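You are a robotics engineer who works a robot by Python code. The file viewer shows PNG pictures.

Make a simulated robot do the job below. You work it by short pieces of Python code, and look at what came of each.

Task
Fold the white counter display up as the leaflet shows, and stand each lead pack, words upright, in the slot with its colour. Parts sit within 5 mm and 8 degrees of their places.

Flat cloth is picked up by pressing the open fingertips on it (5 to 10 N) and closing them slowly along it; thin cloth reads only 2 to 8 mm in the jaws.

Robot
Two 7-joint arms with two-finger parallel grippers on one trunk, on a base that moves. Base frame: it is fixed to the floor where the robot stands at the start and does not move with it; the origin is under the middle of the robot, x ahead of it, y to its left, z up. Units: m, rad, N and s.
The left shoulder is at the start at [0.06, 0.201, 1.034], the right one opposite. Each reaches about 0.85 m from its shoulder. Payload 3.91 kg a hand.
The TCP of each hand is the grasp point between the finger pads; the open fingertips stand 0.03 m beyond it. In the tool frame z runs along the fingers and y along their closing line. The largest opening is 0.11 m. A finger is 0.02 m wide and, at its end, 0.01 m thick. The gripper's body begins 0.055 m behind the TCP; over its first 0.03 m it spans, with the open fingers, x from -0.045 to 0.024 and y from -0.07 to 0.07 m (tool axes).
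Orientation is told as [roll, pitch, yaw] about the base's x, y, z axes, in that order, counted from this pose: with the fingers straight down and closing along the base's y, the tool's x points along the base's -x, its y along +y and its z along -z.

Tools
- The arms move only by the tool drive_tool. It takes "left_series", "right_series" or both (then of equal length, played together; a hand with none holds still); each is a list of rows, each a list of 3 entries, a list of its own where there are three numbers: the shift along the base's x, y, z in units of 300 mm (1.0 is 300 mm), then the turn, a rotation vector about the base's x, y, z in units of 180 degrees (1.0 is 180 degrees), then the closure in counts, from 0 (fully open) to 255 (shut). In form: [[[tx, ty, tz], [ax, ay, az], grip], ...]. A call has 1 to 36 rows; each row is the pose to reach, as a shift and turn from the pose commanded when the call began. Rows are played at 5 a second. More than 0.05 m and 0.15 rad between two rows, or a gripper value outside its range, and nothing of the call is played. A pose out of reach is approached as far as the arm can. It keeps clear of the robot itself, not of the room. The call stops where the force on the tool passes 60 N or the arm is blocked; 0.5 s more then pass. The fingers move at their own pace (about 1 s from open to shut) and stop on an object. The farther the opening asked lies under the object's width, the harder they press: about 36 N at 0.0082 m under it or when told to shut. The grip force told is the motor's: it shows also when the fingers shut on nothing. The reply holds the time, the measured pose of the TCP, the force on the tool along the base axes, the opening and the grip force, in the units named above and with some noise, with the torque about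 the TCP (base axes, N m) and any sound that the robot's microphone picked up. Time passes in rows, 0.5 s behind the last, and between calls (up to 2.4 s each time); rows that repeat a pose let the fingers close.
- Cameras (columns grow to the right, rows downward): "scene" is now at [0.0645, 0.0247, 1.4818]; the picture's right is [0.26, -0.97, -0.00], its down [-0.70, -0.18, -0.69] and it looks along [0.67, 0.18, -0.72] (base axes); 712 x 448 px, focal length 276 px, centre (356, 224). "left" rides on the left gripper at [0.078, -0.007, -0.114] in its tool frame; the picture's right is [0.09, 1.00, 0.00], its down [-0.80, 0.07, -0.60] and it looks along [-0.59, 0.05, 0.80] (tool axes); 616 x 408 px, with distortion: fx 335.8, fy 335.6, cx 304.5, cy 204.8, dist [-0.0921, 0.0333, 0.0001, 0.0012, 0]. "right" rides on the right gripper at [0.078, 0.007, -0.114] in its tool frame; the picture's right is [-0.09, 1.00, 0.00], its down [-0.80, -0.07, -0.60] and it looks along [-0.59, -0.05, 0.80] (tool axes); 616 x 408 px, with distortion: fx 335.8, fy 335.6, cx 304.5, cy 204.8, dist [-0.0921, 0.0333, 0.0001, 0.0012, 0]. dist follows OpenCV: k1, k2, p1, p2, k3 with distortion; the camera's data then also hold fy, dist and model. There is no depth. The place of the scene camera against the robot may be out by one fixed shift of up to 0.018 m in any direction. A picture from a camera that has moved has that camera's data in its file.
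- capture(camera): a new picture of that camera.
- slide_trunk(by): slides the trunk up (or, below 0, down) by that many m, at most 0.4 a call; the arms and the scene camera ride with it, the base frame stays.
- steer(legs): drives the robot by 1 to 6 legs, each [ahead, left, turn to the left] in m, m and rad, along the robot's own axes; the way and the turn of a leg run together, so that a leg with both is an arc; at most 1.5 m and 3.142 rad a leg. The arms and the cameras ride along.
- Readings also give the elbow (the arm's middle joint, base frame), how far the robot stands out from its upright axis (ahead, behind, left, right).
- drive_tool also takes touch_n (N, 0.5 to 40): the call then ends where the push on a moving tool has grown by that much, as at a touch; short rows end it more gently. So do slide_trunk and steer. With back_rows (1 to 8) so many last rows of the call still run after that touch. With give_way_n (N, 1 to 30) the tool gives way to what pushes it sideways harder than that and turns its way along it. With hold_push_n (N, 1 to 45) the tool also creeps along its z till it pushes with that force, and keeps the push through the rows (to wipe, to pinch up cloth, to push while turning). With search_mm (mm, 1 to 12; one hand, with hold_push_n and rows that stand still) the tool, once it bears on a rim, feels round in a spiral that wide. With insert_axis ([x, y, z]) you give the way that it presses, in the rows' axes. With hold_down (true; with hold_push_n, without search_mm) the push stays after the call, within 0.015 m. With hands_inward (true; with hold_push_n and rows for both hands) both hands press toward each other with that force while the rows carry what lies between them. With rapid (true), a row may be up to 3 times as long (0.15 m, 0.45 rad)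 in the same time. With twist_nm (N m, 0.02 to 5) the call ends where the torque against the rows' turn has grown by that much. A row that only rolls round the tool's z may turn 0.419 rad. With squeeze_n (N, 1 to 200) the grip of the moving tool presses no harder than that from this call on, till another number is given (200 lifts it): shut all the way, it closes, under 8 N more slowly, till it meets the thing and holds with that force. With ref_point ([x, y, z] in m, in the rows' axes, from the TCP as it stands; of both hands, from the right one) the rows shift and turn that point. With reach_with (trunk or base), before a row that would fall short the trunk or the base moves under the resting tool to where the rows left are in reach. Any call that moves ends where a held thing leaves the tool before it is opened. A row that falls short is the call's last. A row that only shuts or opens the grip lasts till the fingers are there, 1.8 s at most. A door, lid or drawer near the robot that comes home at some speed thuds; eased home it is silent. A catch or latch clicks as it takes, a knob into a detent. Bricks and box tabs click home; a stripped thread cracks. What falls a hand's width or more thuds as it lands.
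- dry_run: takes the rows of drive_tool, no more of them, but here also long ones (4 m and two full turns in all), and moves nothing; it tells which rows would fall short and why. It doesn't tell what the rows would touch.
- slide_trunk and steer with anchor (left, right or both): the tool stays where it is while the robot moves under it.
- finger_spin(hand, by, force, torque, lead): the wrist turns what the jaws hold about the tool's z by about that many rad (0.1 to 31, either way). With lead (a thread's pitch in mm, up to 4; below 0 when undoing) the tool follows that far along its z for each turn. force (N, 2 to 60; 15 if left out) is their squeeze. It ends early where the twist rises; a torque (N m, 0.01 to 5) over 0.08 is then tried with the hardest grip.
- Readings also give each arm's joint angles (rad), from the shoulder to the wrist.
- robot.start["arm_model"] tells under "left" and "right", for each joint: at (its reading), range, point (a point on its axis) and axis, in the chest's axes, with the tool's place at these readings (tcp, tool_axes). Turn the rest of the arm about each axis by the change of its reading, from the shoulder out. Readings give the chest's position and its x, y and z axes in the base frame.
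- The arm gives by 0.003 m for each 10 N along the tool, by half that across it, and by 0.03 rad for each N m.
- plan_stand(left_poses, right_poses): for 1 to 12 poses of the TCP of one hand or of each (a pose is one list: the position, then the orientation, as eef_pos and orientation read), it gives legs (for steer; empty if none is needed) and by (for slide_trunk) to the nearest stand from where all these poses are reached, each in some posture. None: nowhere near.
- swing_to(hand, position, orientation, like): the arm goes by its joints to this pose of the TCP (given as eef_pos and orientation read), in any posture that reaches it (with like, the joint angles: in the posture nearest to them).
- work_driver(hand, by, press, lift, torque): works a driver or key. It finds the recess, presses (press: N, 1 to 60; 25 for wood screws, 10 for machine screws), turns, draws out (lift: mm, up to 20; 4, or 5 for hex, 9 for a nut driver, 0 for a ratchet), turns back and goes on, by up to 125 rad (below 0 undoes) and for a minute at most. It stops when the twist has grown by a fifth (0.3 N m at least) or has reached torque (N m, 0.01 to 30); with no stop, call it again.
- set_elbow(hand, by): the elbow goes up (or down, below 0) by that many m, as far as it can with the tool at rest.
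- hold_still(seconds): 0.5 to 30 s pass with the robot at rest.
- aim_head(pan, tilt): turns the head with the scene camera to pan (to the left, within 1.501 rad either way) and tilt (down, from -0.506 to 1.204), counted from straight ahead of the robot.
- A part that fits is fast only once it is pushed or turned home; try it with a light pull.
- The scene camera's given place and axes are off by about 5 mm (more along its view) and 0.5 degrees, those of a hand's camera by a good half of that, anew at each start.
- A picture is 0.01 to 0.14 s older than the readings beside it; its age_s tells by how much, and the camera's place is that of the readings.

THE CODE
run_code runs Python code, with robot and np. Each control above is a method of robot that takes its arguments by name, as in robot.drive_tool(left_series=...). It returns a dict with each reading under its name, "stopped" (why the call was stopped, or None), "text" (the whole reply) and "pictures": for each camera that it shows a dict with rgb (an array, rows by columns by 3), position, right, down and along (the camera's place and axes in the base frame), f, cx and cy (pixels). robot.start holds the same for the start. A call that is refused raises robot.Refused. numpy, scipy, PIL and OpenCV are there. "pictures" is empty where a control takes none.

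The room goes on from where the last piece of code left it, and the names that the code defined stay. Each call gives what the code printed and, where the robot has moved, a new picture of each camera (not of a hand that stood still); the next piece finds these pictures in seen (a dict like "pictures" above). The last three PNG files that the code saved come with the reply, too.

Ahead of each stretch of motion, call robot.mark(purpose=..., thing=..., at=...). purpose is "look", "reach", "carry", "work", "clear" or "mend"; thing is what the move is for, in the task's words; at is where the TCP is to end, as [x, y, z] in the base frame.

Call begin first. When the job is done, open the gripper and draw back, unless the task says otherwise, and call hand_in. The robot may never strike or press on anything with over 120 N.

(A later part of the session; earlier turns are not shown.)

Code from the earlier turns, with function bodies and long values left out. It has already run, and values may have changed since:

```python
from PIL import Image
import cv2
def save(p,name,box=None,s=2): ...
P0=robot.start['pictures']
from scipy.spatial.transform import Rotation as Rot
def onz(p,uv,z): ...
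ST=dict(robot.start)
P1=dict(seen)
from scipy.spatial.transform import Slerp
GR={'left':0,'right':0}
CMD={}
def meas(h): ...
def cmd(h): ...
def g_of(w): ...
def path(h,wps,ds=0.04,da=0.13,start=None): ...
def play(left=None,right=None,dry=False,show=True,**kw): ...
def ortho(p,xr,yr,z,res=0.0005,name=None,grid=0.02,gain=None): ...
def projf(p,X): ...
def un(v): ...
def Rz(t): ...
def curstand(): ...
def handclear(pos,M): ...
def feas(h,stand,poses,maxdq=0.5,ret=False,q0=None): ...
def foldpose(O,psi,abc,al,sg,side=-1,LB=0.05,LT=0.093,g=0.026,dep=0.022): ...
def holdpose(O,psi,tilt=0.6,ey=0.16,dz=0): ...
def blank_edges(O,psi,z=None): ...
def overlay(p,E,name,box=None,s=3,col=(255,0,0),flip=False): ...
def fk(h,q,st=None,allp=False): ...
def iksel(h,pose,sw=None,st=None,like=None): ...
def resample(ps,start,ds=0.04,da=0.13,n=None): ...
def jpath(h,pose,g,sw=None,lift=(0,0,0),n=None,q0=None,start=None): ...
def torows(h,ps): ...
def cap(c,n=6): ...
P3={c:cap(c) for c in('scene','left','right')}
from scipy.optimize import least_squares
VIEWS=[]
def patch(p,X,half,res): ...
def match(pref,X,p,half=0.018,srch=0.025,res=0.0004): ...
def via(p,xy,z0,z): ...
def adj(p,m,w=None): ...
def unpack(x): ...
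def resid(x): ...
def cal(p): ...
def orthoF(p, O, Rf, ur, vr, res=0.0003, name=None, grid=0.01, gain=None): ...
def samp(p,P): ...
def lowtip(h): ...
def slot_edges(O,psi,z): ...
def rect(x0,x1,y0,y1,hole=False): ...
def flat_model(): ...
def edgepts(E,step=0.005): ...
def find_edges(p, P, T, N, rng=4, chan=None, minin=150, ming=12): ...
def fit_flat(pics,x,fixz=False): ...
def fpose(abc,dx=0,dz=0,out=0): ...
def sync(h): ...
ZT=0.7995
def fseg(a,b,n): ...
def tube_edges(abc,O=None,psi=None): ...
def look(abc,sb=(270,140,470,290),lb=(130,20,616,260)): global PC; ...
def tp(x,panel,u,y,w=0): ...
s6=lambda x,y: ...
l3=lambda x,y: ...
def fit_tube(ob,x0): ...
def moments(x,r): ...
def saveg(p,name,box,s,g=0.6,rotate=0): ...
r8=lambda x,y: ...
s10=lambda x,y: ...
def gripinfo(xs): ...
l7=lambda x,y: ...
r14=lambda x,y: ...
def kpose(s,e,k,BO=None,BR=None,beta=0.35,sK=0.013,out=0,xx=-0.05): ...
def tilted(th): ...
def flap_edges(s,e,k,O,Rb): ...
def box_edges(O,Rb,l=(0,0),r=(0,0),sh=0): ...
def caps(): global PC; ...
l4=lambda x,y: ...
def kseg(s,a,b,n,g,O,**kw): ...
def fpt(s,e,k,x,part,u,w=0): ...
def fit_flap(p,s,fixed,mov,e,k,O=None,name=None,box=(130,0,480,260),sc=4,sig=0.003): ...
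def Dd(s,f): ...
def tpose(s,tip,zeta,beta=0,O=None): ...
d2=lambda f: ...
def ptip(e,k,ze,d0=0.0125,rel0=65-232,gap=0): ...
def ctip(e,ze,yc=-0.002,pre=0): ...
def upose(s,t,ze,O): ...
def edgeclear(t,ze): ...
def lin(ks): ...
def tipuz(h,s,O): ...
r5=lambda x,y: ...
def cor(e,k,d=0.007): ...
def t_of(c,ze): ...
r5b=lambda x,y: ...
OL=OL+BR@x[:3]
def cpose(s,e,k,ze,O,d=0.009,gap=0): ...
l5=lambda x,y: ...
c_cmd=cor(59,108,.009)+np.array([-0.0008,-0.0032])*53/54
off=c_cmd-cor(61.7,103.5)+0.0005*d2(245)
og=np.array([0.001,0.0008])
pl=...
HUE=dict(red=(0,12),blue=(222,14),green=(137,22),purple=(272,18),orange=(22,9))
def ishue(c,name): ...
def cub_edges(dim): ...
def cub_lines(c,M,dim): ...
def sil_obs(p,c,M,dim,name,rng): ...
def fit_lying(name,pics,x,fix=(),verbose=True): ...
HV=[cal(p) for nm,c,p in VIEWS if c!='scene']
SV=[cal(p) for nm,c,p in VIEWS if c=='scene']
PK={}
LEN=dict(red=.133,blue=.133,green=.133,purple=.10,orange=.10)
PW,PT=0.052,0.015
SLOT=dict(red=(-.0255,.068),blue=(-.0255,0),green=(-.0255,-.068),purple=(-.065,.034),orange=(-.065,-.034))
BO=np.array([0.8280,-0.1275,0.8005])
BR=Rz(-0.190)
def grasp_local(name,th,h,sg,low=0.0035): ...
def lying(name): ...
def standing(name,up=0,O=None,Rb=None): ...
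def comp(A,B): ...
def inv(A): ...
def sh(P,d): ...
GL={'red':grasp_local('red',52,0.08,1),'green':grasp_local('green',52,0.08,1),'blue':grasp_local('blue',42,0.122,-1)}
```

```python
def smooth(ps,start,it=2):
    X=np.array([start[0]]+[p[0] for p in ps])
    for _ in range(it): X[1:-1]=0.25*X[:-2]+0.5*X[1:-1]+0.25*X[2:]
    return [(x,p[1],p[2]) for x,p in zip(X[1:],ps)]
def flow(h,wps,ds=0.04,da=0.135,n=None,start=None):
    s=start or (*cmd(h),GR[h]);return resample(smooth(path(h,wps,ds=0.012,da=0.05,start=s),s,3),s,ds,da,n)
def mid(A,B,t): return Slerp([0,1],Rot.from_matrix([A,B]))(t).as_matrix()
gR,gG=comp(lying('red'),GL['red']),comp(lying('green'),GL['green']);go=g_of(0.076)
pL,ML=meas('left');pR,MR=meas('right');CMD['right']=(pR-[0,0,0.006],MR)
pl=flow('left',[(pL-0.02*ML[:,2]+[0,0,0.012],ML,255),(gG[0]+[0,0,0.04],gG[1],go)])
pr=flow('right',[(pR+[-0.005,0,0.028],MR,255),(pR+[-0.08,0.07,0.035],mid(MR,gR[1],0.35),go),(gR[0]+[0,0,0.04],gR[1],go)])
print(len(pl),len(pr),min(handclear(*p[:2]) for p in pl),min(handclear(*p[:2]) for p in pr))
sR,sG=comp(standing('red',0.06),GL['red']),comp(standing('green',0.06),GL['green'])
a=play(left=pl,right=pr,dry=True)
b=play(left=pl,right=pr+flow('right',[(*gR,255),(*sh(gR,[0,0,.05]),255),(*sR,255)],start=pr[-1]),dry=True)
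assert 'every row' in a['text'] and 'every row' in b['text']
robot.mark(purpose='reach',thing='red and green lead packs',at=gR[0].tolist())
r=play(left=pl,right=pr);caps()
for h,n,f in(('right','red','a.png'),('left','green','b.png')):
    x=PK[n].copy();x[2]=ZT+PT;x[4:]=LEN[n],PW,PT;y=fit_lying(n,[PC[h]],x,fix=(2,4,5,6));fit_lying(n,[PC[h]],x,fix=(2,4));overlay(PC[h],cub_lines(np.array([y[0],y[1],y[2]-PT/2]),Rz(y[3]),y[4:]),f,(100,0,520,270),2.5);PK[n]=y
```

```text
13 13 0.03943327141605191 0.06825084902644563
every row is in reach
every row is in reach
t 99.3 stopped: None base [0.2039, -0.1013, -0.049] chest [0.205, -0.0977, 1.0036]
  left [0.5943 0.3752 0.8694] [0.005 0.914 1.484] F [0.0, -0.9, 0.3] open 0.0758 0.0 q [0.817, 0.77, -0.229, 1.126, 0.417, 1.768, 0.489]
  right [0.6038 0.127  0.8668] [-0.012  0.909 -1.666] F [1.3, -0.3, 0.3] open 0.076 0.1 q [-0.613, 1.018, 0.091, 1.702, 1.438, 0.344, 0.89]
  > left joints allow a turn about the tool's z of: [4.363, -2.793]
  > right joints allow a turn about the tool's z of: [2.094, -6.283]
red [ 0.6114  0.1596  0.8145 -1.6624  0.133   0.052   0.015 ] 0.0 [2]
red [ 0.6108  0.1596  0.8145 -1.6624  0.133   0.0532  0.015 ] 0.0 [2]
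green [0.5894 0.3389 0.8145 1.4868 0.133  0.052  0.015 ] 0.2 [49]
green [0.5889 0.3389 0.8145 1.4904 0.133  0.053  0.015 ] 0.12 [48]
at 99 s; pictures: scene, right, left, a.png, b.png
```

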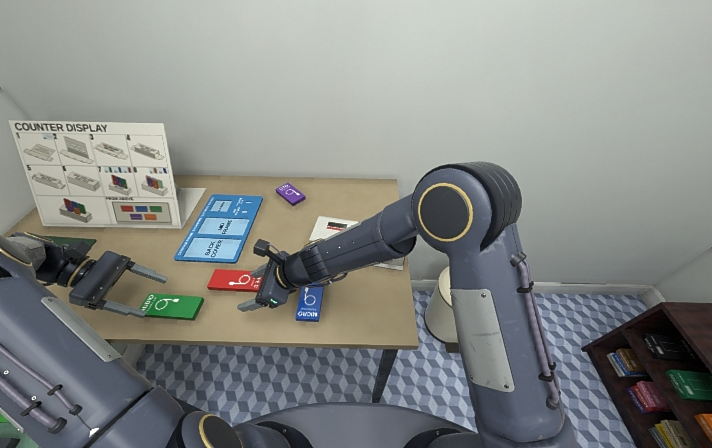

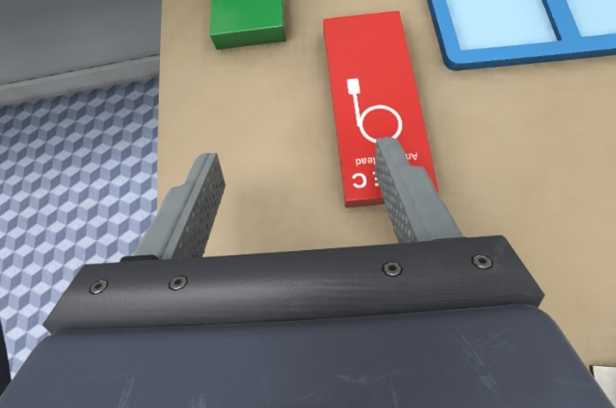

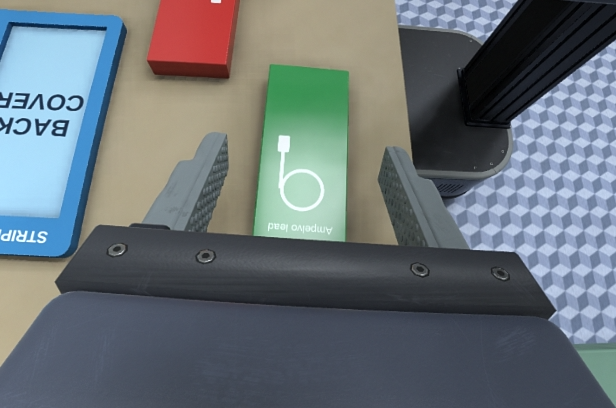

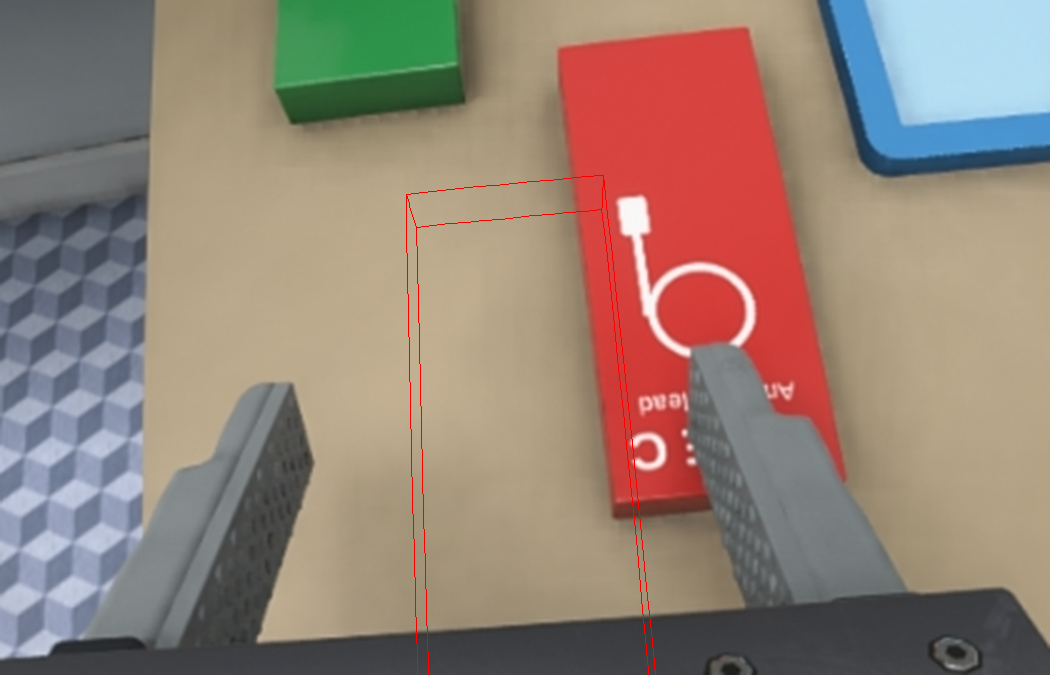

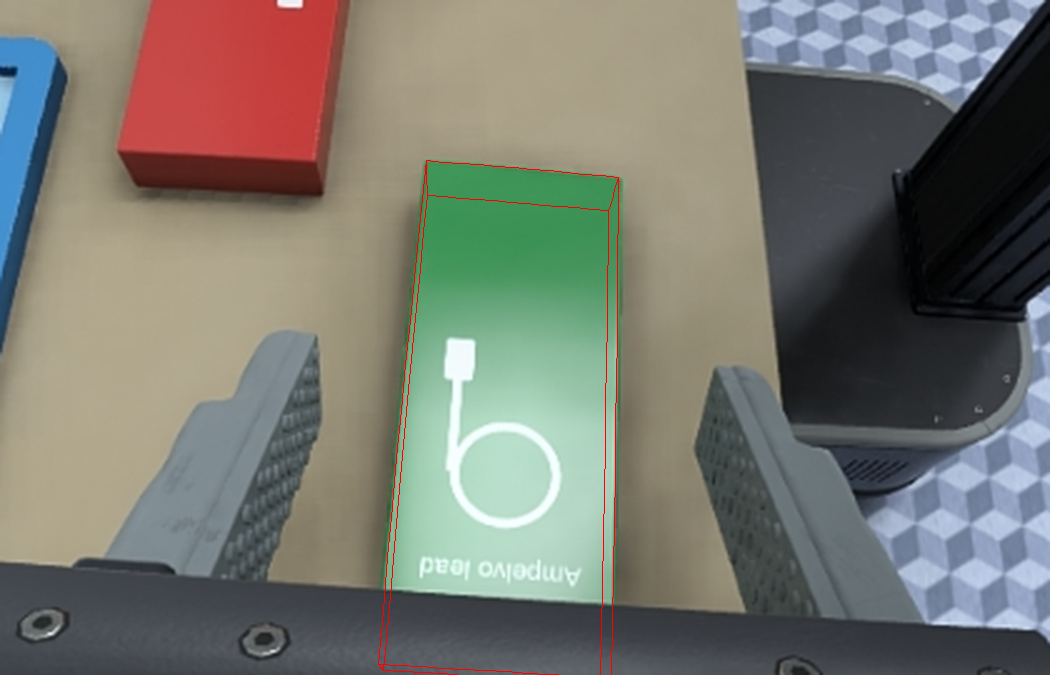

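```python
q=[onz(PC['right'],(100+x/2.5-.5,y/2.5-.5),ZT+PT) for x,y in[(558,47),(749,28),(846,470),(613,500)]];c=np.mean(q,0);d=(q[2]+q[3]-q[0]-q[1]);print(q)
PK['red']=fit_lying('red',[PC['right']],[c[0],c[1],ZT+PT,np.arctan2(d[1],d[0]),.133,.0528,PT],fix=(2,4,5,6));fit_lying('red',[PC['right'],PC['left'],PC['scene']],PK['red'])
for n in('blue','purple'): fit_lying(n,[PC['scene']],PK[n],fix=(2,4,5,6))
a=np.array(ortho(cal(P3['scene']),(0.5,1.12),(-0.3,0.55),0.81,0.001,grid=0.1));b=np.array(ortho(PC['scene'],(0.5,1.12),(-0.3,0.55),0.81,0.001,grid=0.1));Image.fromarray(np.vstack([a,b])).save('a.png')
print(r['text'])
```

```text
[array([0.6389, 0.2682, 0.8145]), array([0.6918, 0.264 , 0.8145]), array([0.6834, 0.1343, 0.8145]), array([0.6296, 0.1363, 0.8145])]
red [ 0.6611  0.2001  0.8145 -1.6362  0.133   0.0528  0.015 ] 0.08 [117]
red [ 0.6615  0.201   0.8131 -1.6379  0.1337  0.0531  0.0157] 0.13 [118, 59, 111]
blue [0.6203 0.0036 0.8133 3.0837 0.1329 0.0528 0.0165] 0.17 [80]
purple [1.0006 0.1096 0.814  0.7569 0.0993 0.0509 0.0166] 0.15 [73]
time_s: 99.3
left_eef_pos: [0.5943, 0.3752, 0.8694]
left_orientation: [0.005, 0.914, 1.484]
left_contact_force: [0.0, -0.9, 0.3]
left_torque: [0.0, -0.01, 0.03]
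left_opening: 0.0758
left_grasp_force: 0.0
left_joint angles: [0.817, 0.77, -0.229, 1.126, 0.417, 1.768, 0.489]
left_elbow: [0.4468, 0.337, 1.1723]
right_eef_pos: [0.6038, 0.127, 0.8668]
right_orientation: [-0.012, 0.909, -1.666]
right_contact_force: [1.3, -0.3, 0.3]
right_torque: [0.03, 0.05, 0.02]
right_opening: 0.076
right_grasp_force: 0.1
right_joint angles: [-0.613, 1.018, 0.091, 1.702, 1.438, 0.344, 0.89]
right_elbow: [0.4959, -0.2205, 1.2267]
left joints allow a turn about the tool's z of: [4.363, -2.793]
right joints allow a turn about the tool's z of: [2.094, -6.283]
trunk travel left (down, up): [-0.448, 0.142]
robot x, y, heading: [0.2039, -0.1013, -0.049]
stands out: [0.446, 0.287, 0.716, 0.296]
chest position: [0.205, -0.0977, 1.0036]
chest axes: [[0.9989, -0.0468, -0.0019], [0.0468, 0.9989, -0.0018], [0.002, 0.0017, 1.0]]
head pan, tilt: [0.03, 0.822]
at 99 s; pictures: a.png
```

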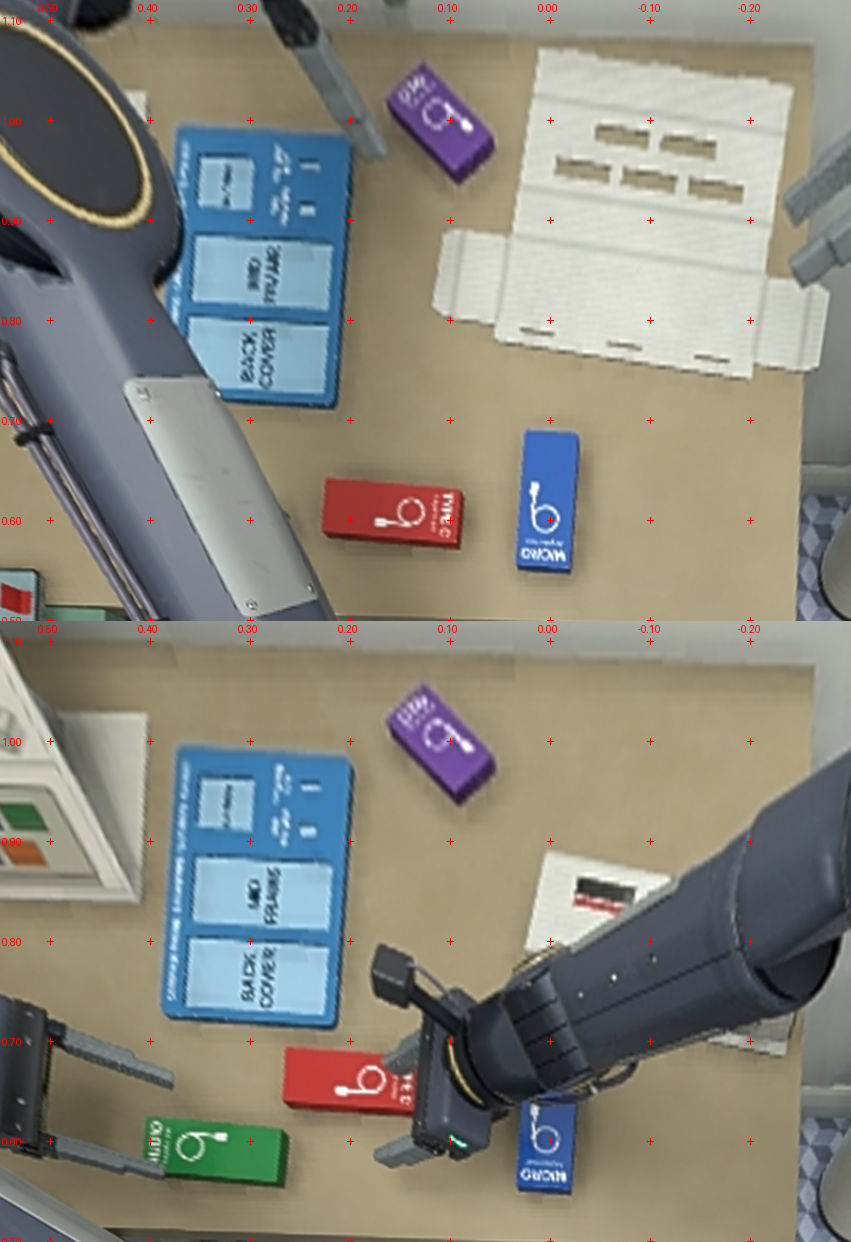

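```python
PW=0.0528
sync('left');sync('right')
gR,gG=comp(lying('red'),GL['red']),comp(lying('green'),GL['green'])
pr=flow('right',[(*sh(gR,[0,0,0.032]),go),(*gR,go)],ds=0.018);pl=flow('left',[(*gG,go)],n=len(pr))
robot.mark(purpose='reach',thing='red and green lead packs',at=gR[0].tolist())
r=play(left=pl,right=pr);caps();ok=True
for h,n in(('right','red'),('left','green')):
    y=fit_lying(n,[PC[h]],PK[n],fix=(2,4,5,6));ok&=np.linalg.norm(y[:2]-PK[n][:2])<0.004 and abs(ST[h+'_contact_force'][2])<3;PK[n]=y
assert ok
r=play(left=[(*gG,255)],right=[(*gR,255)],squeeze_n=20)
```

```text
t 101.0 stopped: None base [0.2039, -0.1013, -0.049] chest [0.2035, -0.0976, 1.004]
  left [0.5917 0.3749 0.8303] [0.002 0.907 1.491] F [-0.7, -0.2, -0.4] open 0.0758 0.0 q [0.834, 0.838, -0.227, 1.133, 0.421, 1.695, 0.454]
  right [0.6603 0.1642 0.8401] [ 0.054  0.926 -1.591] F [-0.4, -0.8, 21.9] open 0.076 0.0 q [-0.641, 1.204, 0.017, 1.408, 1.29, 0.433, 1.031]
  > left joints allow a turn about the tool's z of: [4.363, -2.793]
  > right joints allow a turn about the tool's z of: [1.92, -5.934]
red [ 0.6597  0.2004  0.8145 -1.6098  0.133   0.0528  0.015 ] 0.01 [4]
green [0.5892 0.3394 0.8145 1.4866 0.133  0.052  0.015 ] 0.2 [65]
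Traceback (most recent call last):
  File "code74", line 10, in <module>
    assert ok
           ^^
AssertionError
at 101 s; pictures: scene, right, left
```

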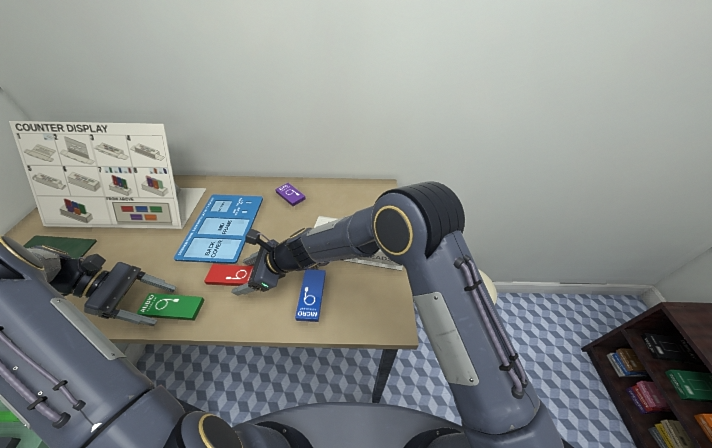

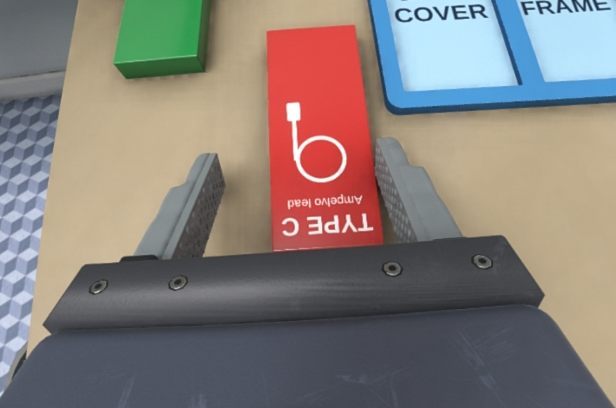

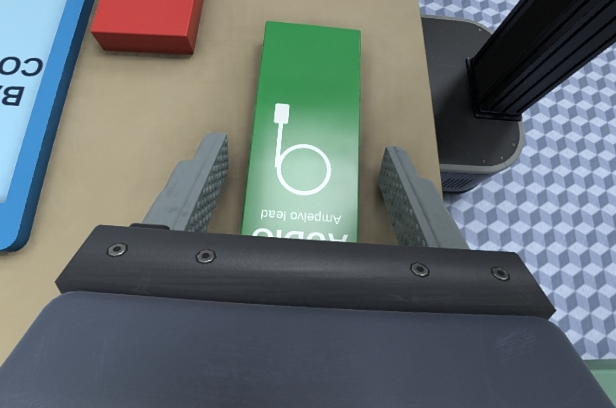

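```python
def init_from_bottom(p,name,a,b,side):
    A,B=onz(p,a,ZT+PT),onz(p,b,ZT+PT);d=un(np.cross(B-A,[0,0,1]));d*=np.sign(d@side);c=(A+B)/2+d*LEN[name]/2
    return [c[0],c[1],ZT+PT,np.arctan2(d[1],d[0]),LEN[name],PW,PT]
y1=fit_lying('red',[PC['right']],init_from_bottom(PC['right'],'red',(266,31),(355,25),np.array([0,-1,0])),fix=(2,4,5,6))
robot.mark(purpose='mend',thing='red lead pack',at=(gR[0]+[0.01,0.01,0]).tolist())
r=play(right=[(*sh(gR,[0,0,0.018]),go)],left=[(*gG,255)],squeeze_n=20);caps()
y2=fit_lying('red',[PC['right']],y1,fix=(2,4,5,6))
```

```text
red [ 0.6762  0.2128  0.8145 -1.6401  0.133   0.0528  0.015 ] 0.41 [122]
t 102.8 stopped: None base [0.2039, -0.1013, -0.049] chest [0.2052, -0.0971, 1.0029]
  left [0.592  0.3753 0.8304] [0.002 0.907 1.491] F [0.0, 0.2, 1.3] open 0.0521 20.4 q [0.834, 0.833, -0.229, 1.136, 0.421, 1.695, 0.452]
  right [0.6568 0.1642 0.8476] [ 0.004  0.908 -1.635] F [0.6, -0.3, 0.2] open 0.076 0.0 q [-0.675, 1.182, -0.026, 1.41, 1.246, 0.468, 1.133]
  > left joints allow a turn about the tool's z of: [4.363, -2.793]
  > right joints allow a turn about the tool's z of: [1.92, -5.934]
red [ 0.677   0.2127  0.8145 -1.6431  0.133   0.0528  0.015 ] 0.47 [127]
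at 103 s; pictures: scene, right, left
```

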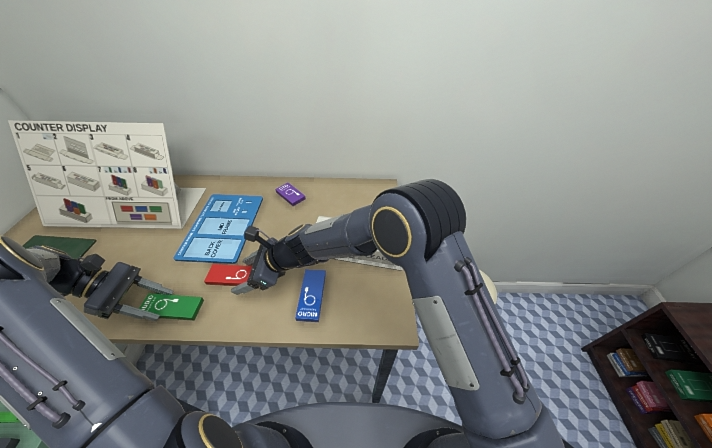

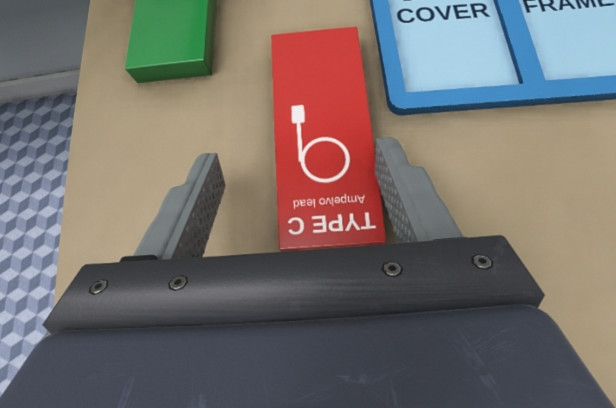

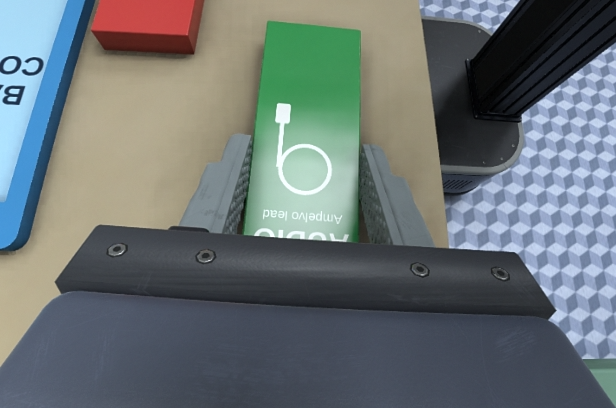

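```python
PK['red']=y2;GL['red']=grasp_local('red',52,0.082,1);gR=comp(lying('red'),GL['red']);sync('right');g68=g_of(0.069)
robot.mark(purpose='reach',thing='red lead pack',at=gR[0].tolist())
r=play(right=[(*sh(gR,[-0.006,-0.004,0.018]),g68),(*sh(gR,[0,0,0.014]),g68),(*sh(gR,[0,0,0.005]),g68),(*gR,g68)],show=False);caps()
y=fit_lying('red',[PC['right']],PK['red'],fix=(2,4,5,6));assert np.linalg.norm(y[:2]-PK['red'][:2])<0.004 and abs(ST['right_contact_force'][2])<3
r=play(right=[(*gR,255)],squeeze_n=20,show=False);print(ST['right_opening'],ST['right_contact_force']);assert 0.049<ST['right_opening']<0.055
sR=comp(standing('red',0.062),GL['red'])
pr=flow('right',[(*sh(gR,[0,0,0.03]),255),(gR[0]*0.5+sR[0]*0.5+[0,0.01,0.065],mid(gR[1],sR[1],0.55),255),(*sR,255)])
def lowest(ps,n): return [round(float(cub_lines(*comp(p[:2],inv(GL[n])),np.array([LEN[n],PW,PT]))[...,2].min()-ZT),3) for p in ps]
print(lowest(pr,'red'),[round(float(p[0][1]),3) for p in pr])
assert 'every row' in play(right=pr,dry=True)['text']
robot.mark(purpose='carry',thing='red lead pack',at=comp(standing('red'),GL['red'])[0].tolist())
r=play(right=pr);caps()
def packlines(h,n): return cub_lines(*comp(PC[h]['tcp'],inv(GL[n])),np.array([LEN[n],PW,PT]))
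overlay(PC['right'],np.r_[packlines('right','red'),box_edges(BO,BR,(90,90),(90,90))],'a.png',(60,0,560,260),3)
```

```text
> right joints allow a turn about the tool's z of: [1.745, -5.76]
red [ 0.6757  0.2125  0.8145 -1.6422  0.133   0.0528  0.015 ] 0.42 [101]
  > left_mean force: [0.1, -0.09, 0.1]
  > right_mean force: [0.22, -0.14, 0.09]
  > right joints allow a turn about the tool's z of: [1.745, -5.76]
0.052 [-0.6, 0.1, -0.3]
[0.03, 0.032, 0.034, 0.037, 0.04, 0.044, 0.048, 0.054, 0.059, 0.058, 0.056, 0.055, 0.055, 0.057, 0.06, 0.064] [0.169, 0.158, 0.146, 0.133, 0.121, 0.109, 0.097, 0.085, 0.072, 0.055, 0.037, 0.02, 0.002, -0.016, -0.034, -0.052]
every row is in reach
t 109.4 stopped: None base [0.2039, -0.1013, -0.049] chest [0.2043, -0.0983, 1.0039]
  left [0.592  0.375  0.8301] [0.005 0.911 1.492] F [0.1, -0.5, 0.2] open 0.0521 20.5 q [0.834, 0.838, -0.227, 1.134, 0.421, 1.695, 0.454]
  right [ 0.792  -0.0516  0.9692] [-0.002 -0.664 -0.189] F [0.6, 0.7, -0.5] open 0.052 20.5 q [-1.131, 1.068, -0.838, 1.337, -0.051, 0.641, 0.805]
  > right joints allow a turn about the tool's z of: [2.793, -4.363]
at 109 s; pictures: scene, right, a.png
```

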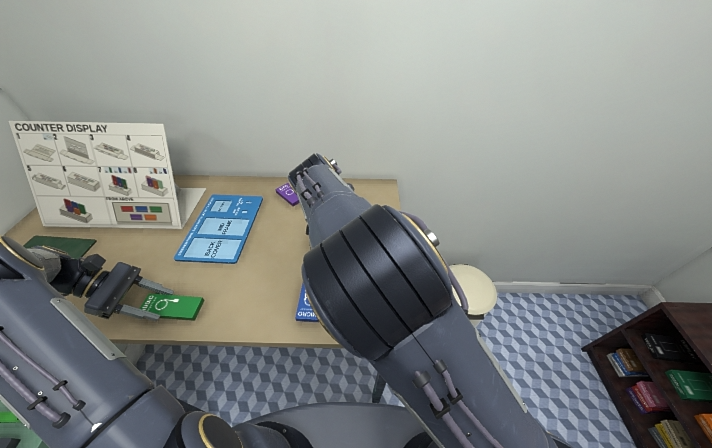

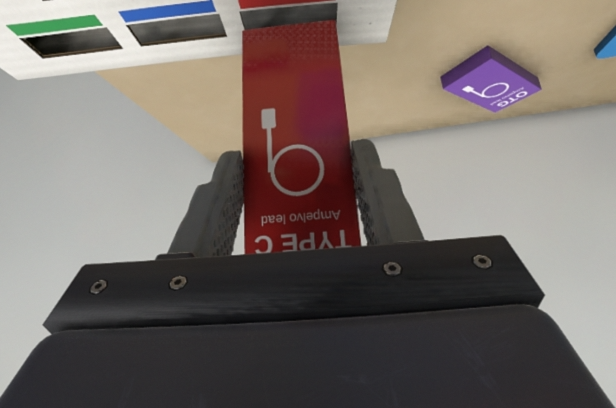

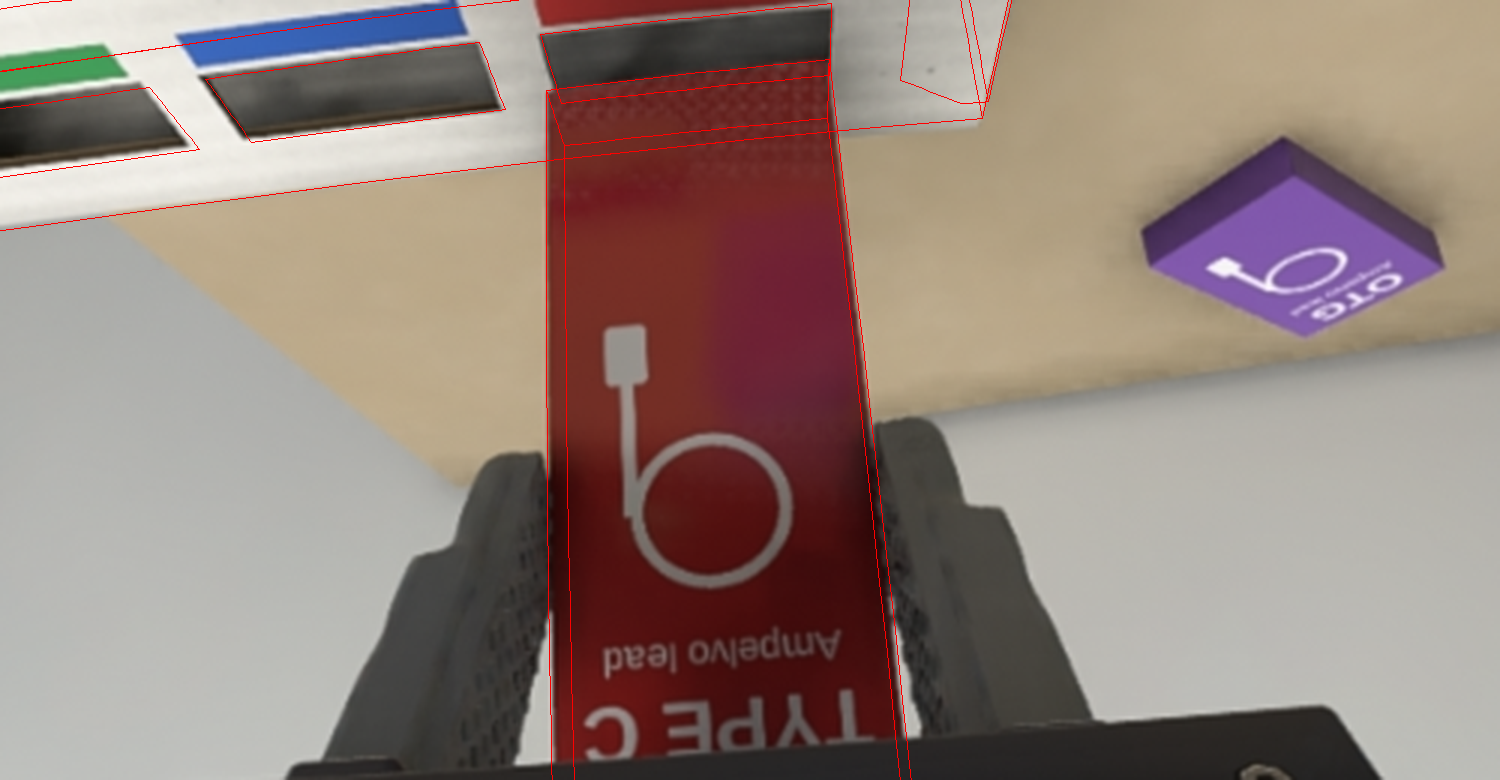

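```python
def top_model(skip=()):
    E=[((-.09,-.13),(-.004,-.13)),((-.004,.13),(-.09,.13))][:0]
    for n,(x,y) in SLOT.items():
        e=rect(x-.009,x+.009,y-.028,y+.028,True)
        E+=[s for s in e if not(n in skip and not(s[0][0]==s[1][0] and s[0][0]<x))]
        if n in skip: E+=[((x-.009,y+.028),(x+.001,y+.028)),((x+.001,y-.028),(x-.009,y-.028))]
    E=np.array(E);return np.concatenate([E,np.full((len(E),2,1),0.0507)],-1)
def fit_top(pics,x,skip=(),zw=1,minin=110,rngs=(4,2.5,1.5)):
    P,T=edgepts(top_model(skip),0.003);N=np.cross(T,[0,0,1]);x=np.array(x,float);z0=x[2]
    for rng in rngs:
        Rr=Rz(x[3]);ob=[(p,*find_edges(p,P@Rr.T+x[:3],T@Rr.T,N@Rr.T,rng,chan=lambda c:c.mean(-1),minin=minin)) for p in pics]
        f=lambda x:np.concatenate([((projf(p,P[ok]@Rz(x[3]).T+x[:3])-uv[ok])*n[ok]).sum(1) for p,uv,n,ok in ob]+[[(x[2]-z0)*zw]])
        s=least_squares(f,x,loss='cauchy',f_scale=0.4,x_scale=0.001);x=s.x
    print('top',x,round(float(np.median(np.abs(s.fun))),2),len(s.fun));return x
xt=fit_top([PC['right']],[*BO,-0.19],('red',));xt2=fit_top([PC['right']],[*BO,-0.19],('red',),zw=1e6)
def packerr(h,n,x):
    c,M=comp(PC[h]['tcp'],inv(GL[n]));Rb=Rz(x[3]);b=Rb.T@(c-M[:,0]*LEN[n]/2-x[:3])-[*SLOT[n],0.0507];rv=Rb.T@Rot.from_matrix(M@standing(n,0,x[:3],Rb)[1].T).as_rotvec();print('bottom-slot',b,'rot',rv);return b
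packerr('right','red',xt);packerr('right','red',xt2)
overlay(PC['right'],np.r_[packlines('right','red'),top_model()@Rz(xt[3]).T+xt[:3]],'a.png',(110,0,400,70),6);save(PC['right'],'b.png',(220,0,360,50),12)
```

```text
top [ 0.8258 -0.1277  0.8006 -0.2077] 0.06 113
top [ 0.8259 -0.1277  0.8005 -0.2077] 0.07 113
bottom-slot [-0.0013 -0.0001  0.0129] rot [-0.0019  0.0003  0.0179]
bottom-slot [-0.0013 -0.0001  0.0129] rot [-0.0019  0.0003  0.0179]
at 109 s; pictures: a.png, b.png
```

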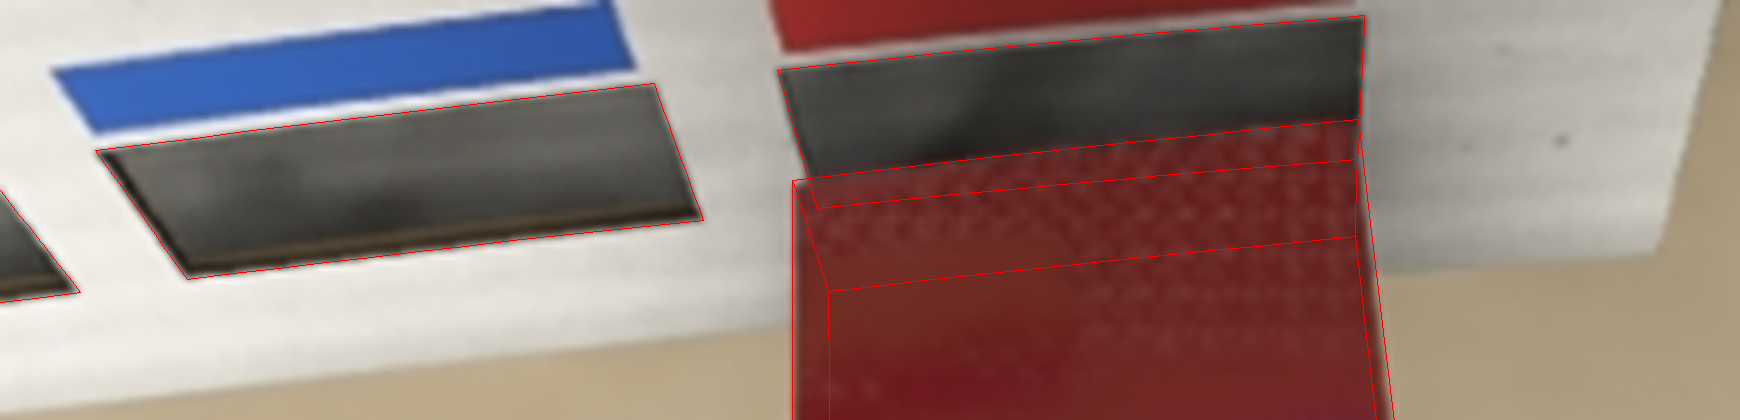

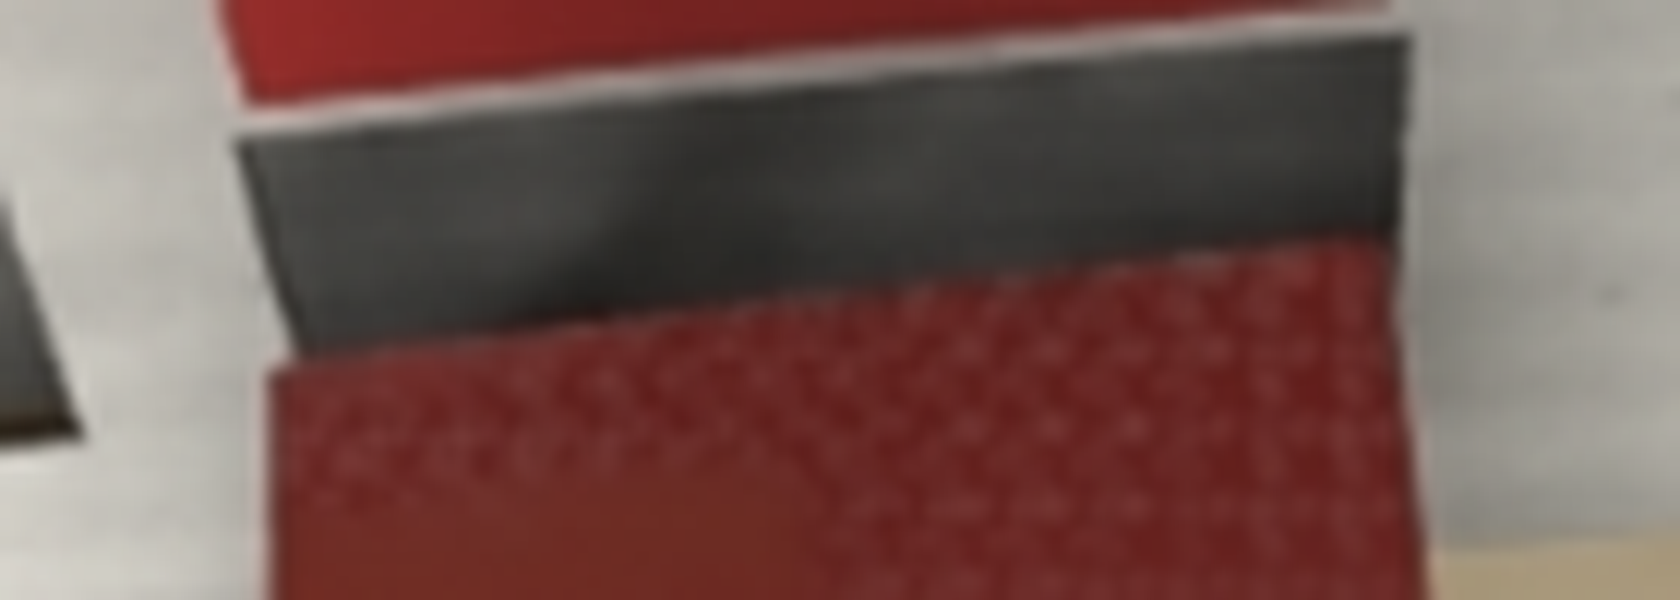

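```python
def insert(h,n,x,dx=0,dy=0,touch=4):
    global BO,BR
    BO,BR=x[:3].copy(),Rz(x[3]);sync(h);o=BR@[dx,dy,0]
    ps=[(*sh(comp(standing(n,u),GL[n]),o),255) for u in(0.058,0.054,0.050,0.045,0.04,0.035,0.03,0.025,0.02,0.015,0.01,0.006,0.003,0.001,-0.001,-0.003,-0.004)]
    r=play(**{h:ps},touch_n=touch);caps();return packerr(h,n,x)
b=insert('right','red',xt,dx=-0.0005)
```

```text
!! right off by 0.0551 0.003
t 110.8 stopped: stopped in row 5 (right hand): the force on the tool changed by as much as was asked; the commanded pose now lies on the row's line, as far along as the tool got base [0.2039, -0.1013, -0.049] chest [0.2043, -0.0983, 1.0038]
  left [0.5921 0.375  0.8301] [0.005 0.911 1.492] F [-0.1, -0.2, 0.2] open 0.0521 21.1 q [0.834, 0.838, -0.227, 1.133, 0.421, 1.696, 0.454]
  right [ 0.7933 -0.0509  0.9587] [-0.001 -0.664 -0.21 ] F [0.4, 0.3, -0.8] open 0.052 20.4 q [-1.127, 1.094, -0.84, 1.333, -0.045, 0.63, 0.831]
  > right joints allow a turn about the tool's z of: [2.793, -4.363]
  > stopped in row 5 (right hand): the force on the tool changed by as much as was asked; the commanded pose now lies on the row's line, as far along as the tool got
bottom-slot [0.0017 0.0006 0.0021] rot [-0.0001  0.0021 -0.0017]
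at 111 s; pictures: scene, right
```

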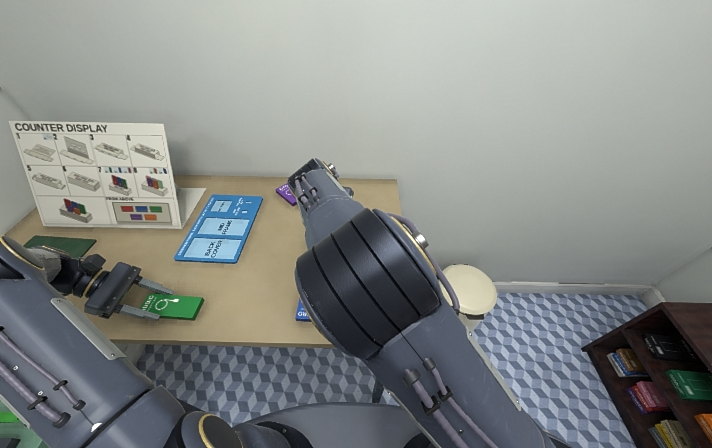

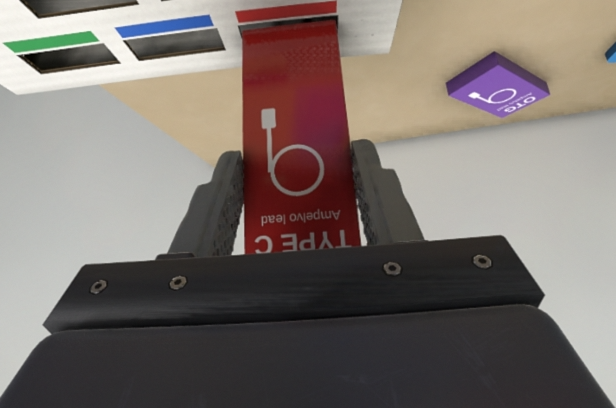

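```python
xt=fit_top([PC['right']],xt,('red',));packerr('right','red',xt)
overlay(PC['right'],np.r_[packlines('right','red'),top_model()@Rz(xt[3]).T+xt[:3]],'a.png',(220,0,360,50),12);saveg(PC['right'],'b.png',(220,0,360,50),12)
for dz in(0,0.001,0.002): print([Rz(xt[3]).T@(onz(PC['right'],(220+u/12-.5,v/12-.5),xt[2]+.0507+dz)-xt[:3])-[*SLOT['red'],0] for u,v in[(268,370),(1396,230)]])
```

```text
top [ 0.8271 -0.1279  0.8007 -0.2135] 0.13 131
bottom-slot [-0.      0.0004  0.0019] rot [-0.0001  0.0021  0.0041]
[array([-0.0048, -0.0265,  0.0507]), array([-0.0062,  0.027 ,  0.0507])]
[array([-0.0058, -0.0263,  0.0517]), array([-0.0073,  0.0269,  0.0517])]
[array([-0.0068, -0.026 ,  0.0527]), array([-0.0083,  0.0268,  0.0527])]
at 111 s; pictures: a.png, b.png
```

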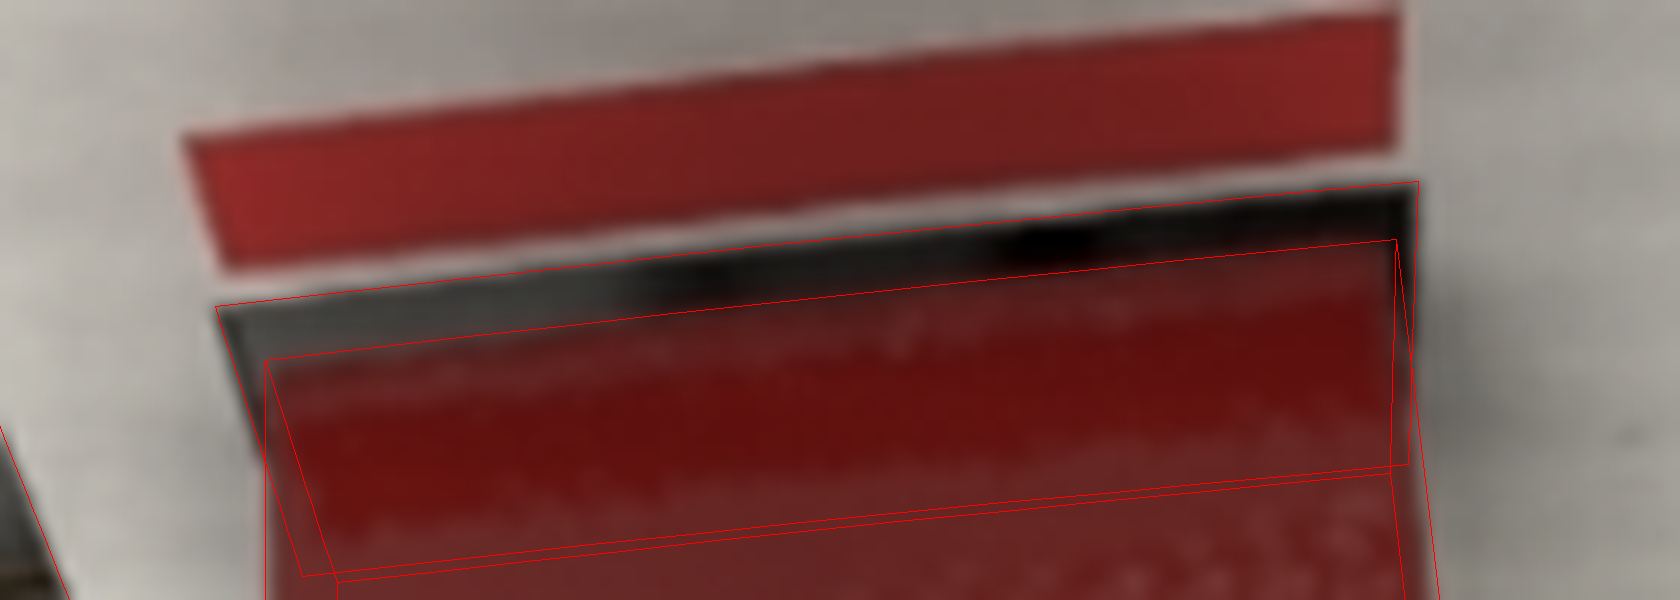

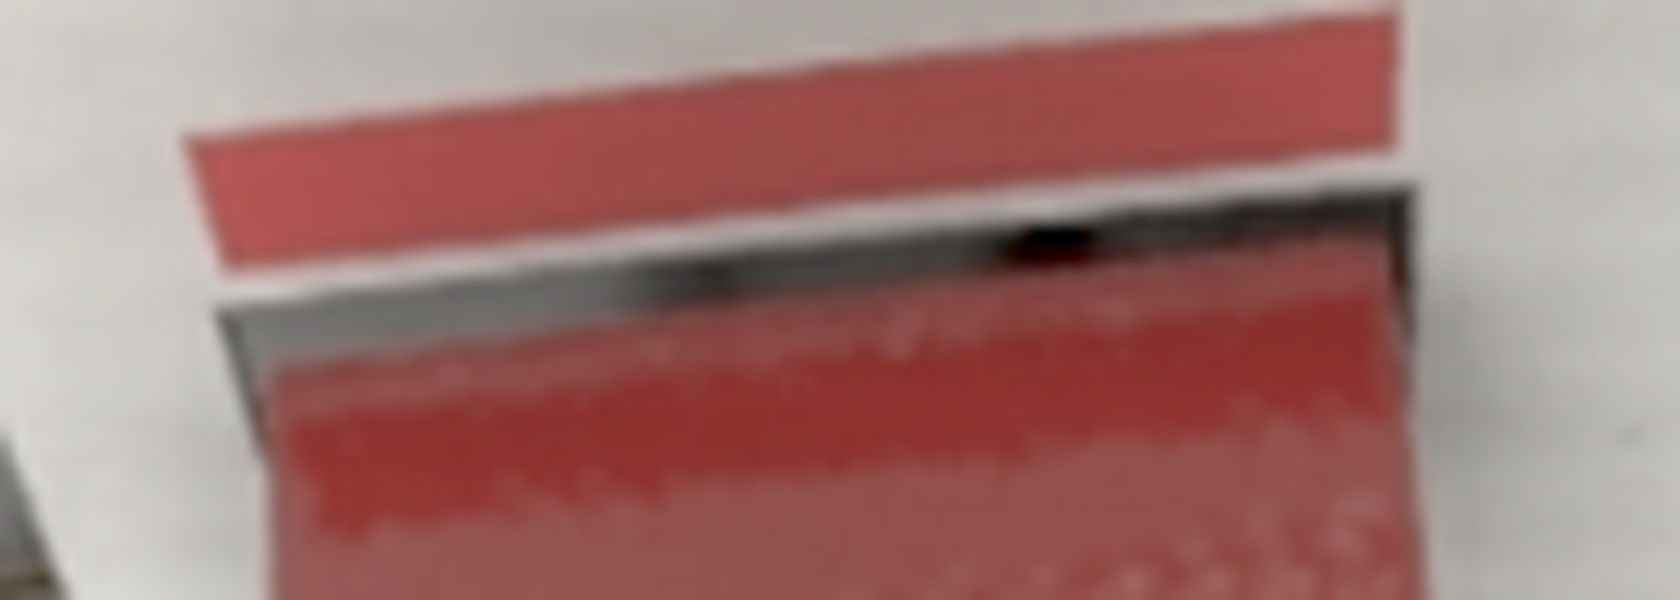

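```python
def lower(h,d,depth,touch=4):
    p0,M0=sync(h);d=BR@np.array(d);zs=list(np.arange(0.003,depth-0.006,0.005))+[depth-0.004,depth-0.002,depth,depth+0.002,depth+0.003]
    r=play(**{h:[(p0+d,M0,255)]+[(p0+d-[0,0,z],M0,255) for z in zs]},touch_n=touch);caps();print('went down',p0[2]-PC[h]['tcp'][0][2]);return p0[2]-PC[h]['tcp'][0][2]
dn=lower('right',[-0.002,0,0],0.0497)
```

```text
!! right off by 0.003 0.002
t 114.5 stopped: stopped in row 15 (right hand): the force on the tool changed by as much as was asked; the commanded pose now lies on the row's line, as far along as the tool got base [0.2039, -0.1013, -0.049] chest [0.2042, -0.0982, 1.0038]
  left [0.5921 0.375  0.8301] [0.005 0.911 1.492] F [0.0, -0.5, 0.6] open 0.0521 20.2 q [0.834, 0.838, -0.227, 1.134, 0.421, 1.695, 0.454]
  right [ 0.7909 -0.0503  0.9084] [ 0.    -0.661 -0.207] F [-0.4, -0.6, -0.4] open 0.052 20.0 q [-1.115, 1.173, -0.826, 1.386, -0.033, 0.52, 0.871]
  > right joints allow a turn about the tool's z of: [2.793, -4.538]
  > stopped in row 15 (right hand): the force on the tool changed by as much as was asked; the commanded pose now lies on the row's line, as far along as the tool got
went down 0.050066746794339534
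at 115 s; pictures: scene, right
```

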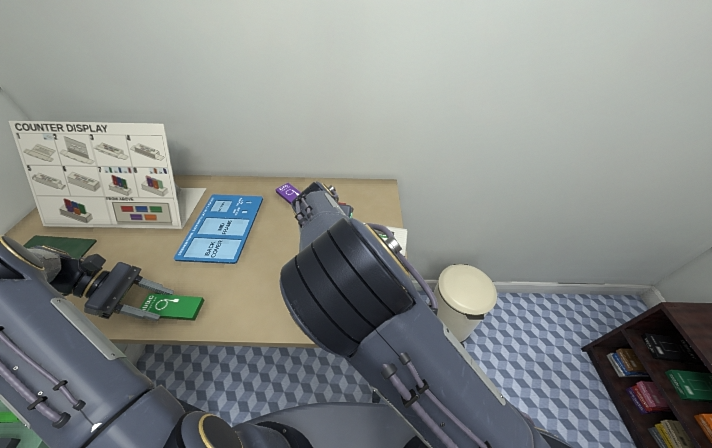

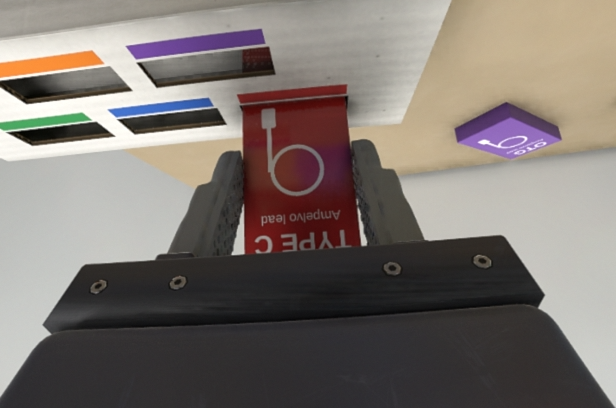

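```python
pR,MR=sync('right');GL['blue']=grasp_local('blue',42,0.120,-1);gB=comp(lying('blue'),GL['blue'])
pr=[(pR,MR,go)]+flow('right',[(pR-0.04*MR[:,2],MR,go),(gB[0]+[0,0,0.04],gB[1],go)],start=(pR,MR,go))
sB=comp(standing('blue',0.062),GL['blue'])
def turn_path(A,B,axis_sign,n,bump,g=255,lead=0.0):
    # swing the tool's z the short way and roll about it in the given sense
    zA,zB=A[1][:,2],B[1][:,2];c=np.cross(zA,zB);sw=un(c)*np.arctan2(np.linalg.norm(c),zA@zB);N=(Rot.from_rotvec(sw).as_matrix()@A[1]).T@B[1];ro=np.arctan2(N[1,0],N[0,0])
    if axis_sign and ro*axis_sign<0: ro+=2*np.pi*axis_sign
    return [(A[0]+(B[0]-A[0])*t+np.array(bump)*np.sin(np.pi*t**0.6),Rot.from_rotvec(sw*t).as_matrix()@A[1]@Rz(ro*t),g) for t in np.linspace(0,1,n+1)[1:]]
up=sh(gB,[0.01,0,0.035])
for sgn in(1,-1):
    pc=[(*up,255)]+turn_path(up,sB,sgn,25,[0,0,0.02]);s,Q=feas('right',curstand(),[p[:2] for p in pc],ret=True);print(sgn,s,Q[::6].round(2).tolist(),lowest(pc,'blue'))
    play(right=pr+[(*gB,255)]+pc,dry=True)
```

```text
1 0.6923080716128663 [[-1.27, 0.94, -0.18, 1.96, 1.85, -0.69, -0.89, 0.0], [-1.2, 0.81, -0.26, 1.92, 1.93, -0.69, -0.38, 0.0], [-1.12, 0.76, -0.34, 1.85, 1.97, -0.66, 0.2, 0.0], [-1.04, 0.74, -0.39, 1.75, 2.02, -0.64, 0.8, 0.0], [-0.94, 0.75, -0.43, 1.62, 2.09, -0.62, 1.38, 0.0]] [0.035, 0.047, 0.054, 0.058, 0.061, 0.063, 0.063, 0.063, 0.062, 0.06, 0.058, 0.055, 0.053, 0.05, 0.048, 0.046, 0.044, 0.043, 0.043, 0.043, 0.044, 0.046, 0.049, 0.053, 0.058, 0.064]
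every row is in reach
-1 0.6921887664530202 [[-1.52, 1.01, -0.49, 1.96, -0.99, 0.47, 2.07, -16.0], [-1.05, 0.79, -0.07, 1.92, -1.32, 0.8, 1.31, 8.0], [-0.73, 0.73, 0.18, 1.85, -1.44, 0.94, 0.44, 20.0], [-0.3, 0.8, 0.63, 1.75, -1.64, 1.18, -0.45, 40.0], [-0.37, 0.74, 0.4, 1.62, -1.53, 1.02, -1.35, 32.0]] [0.035, 0.047, 0.054, 0.058, 0.061, 0.062, 0.063, 0.062, 0.061, 0.06, 0.057, 0.055, 0.052, 0.05, 0.048, 0.046, 0.044, 0.043, 0.043, 0.043, 0.044, 0.046, 0.049, 0.053, 0.058, 0.064]
every row is in reach
at 115 s; pictures: scene
```

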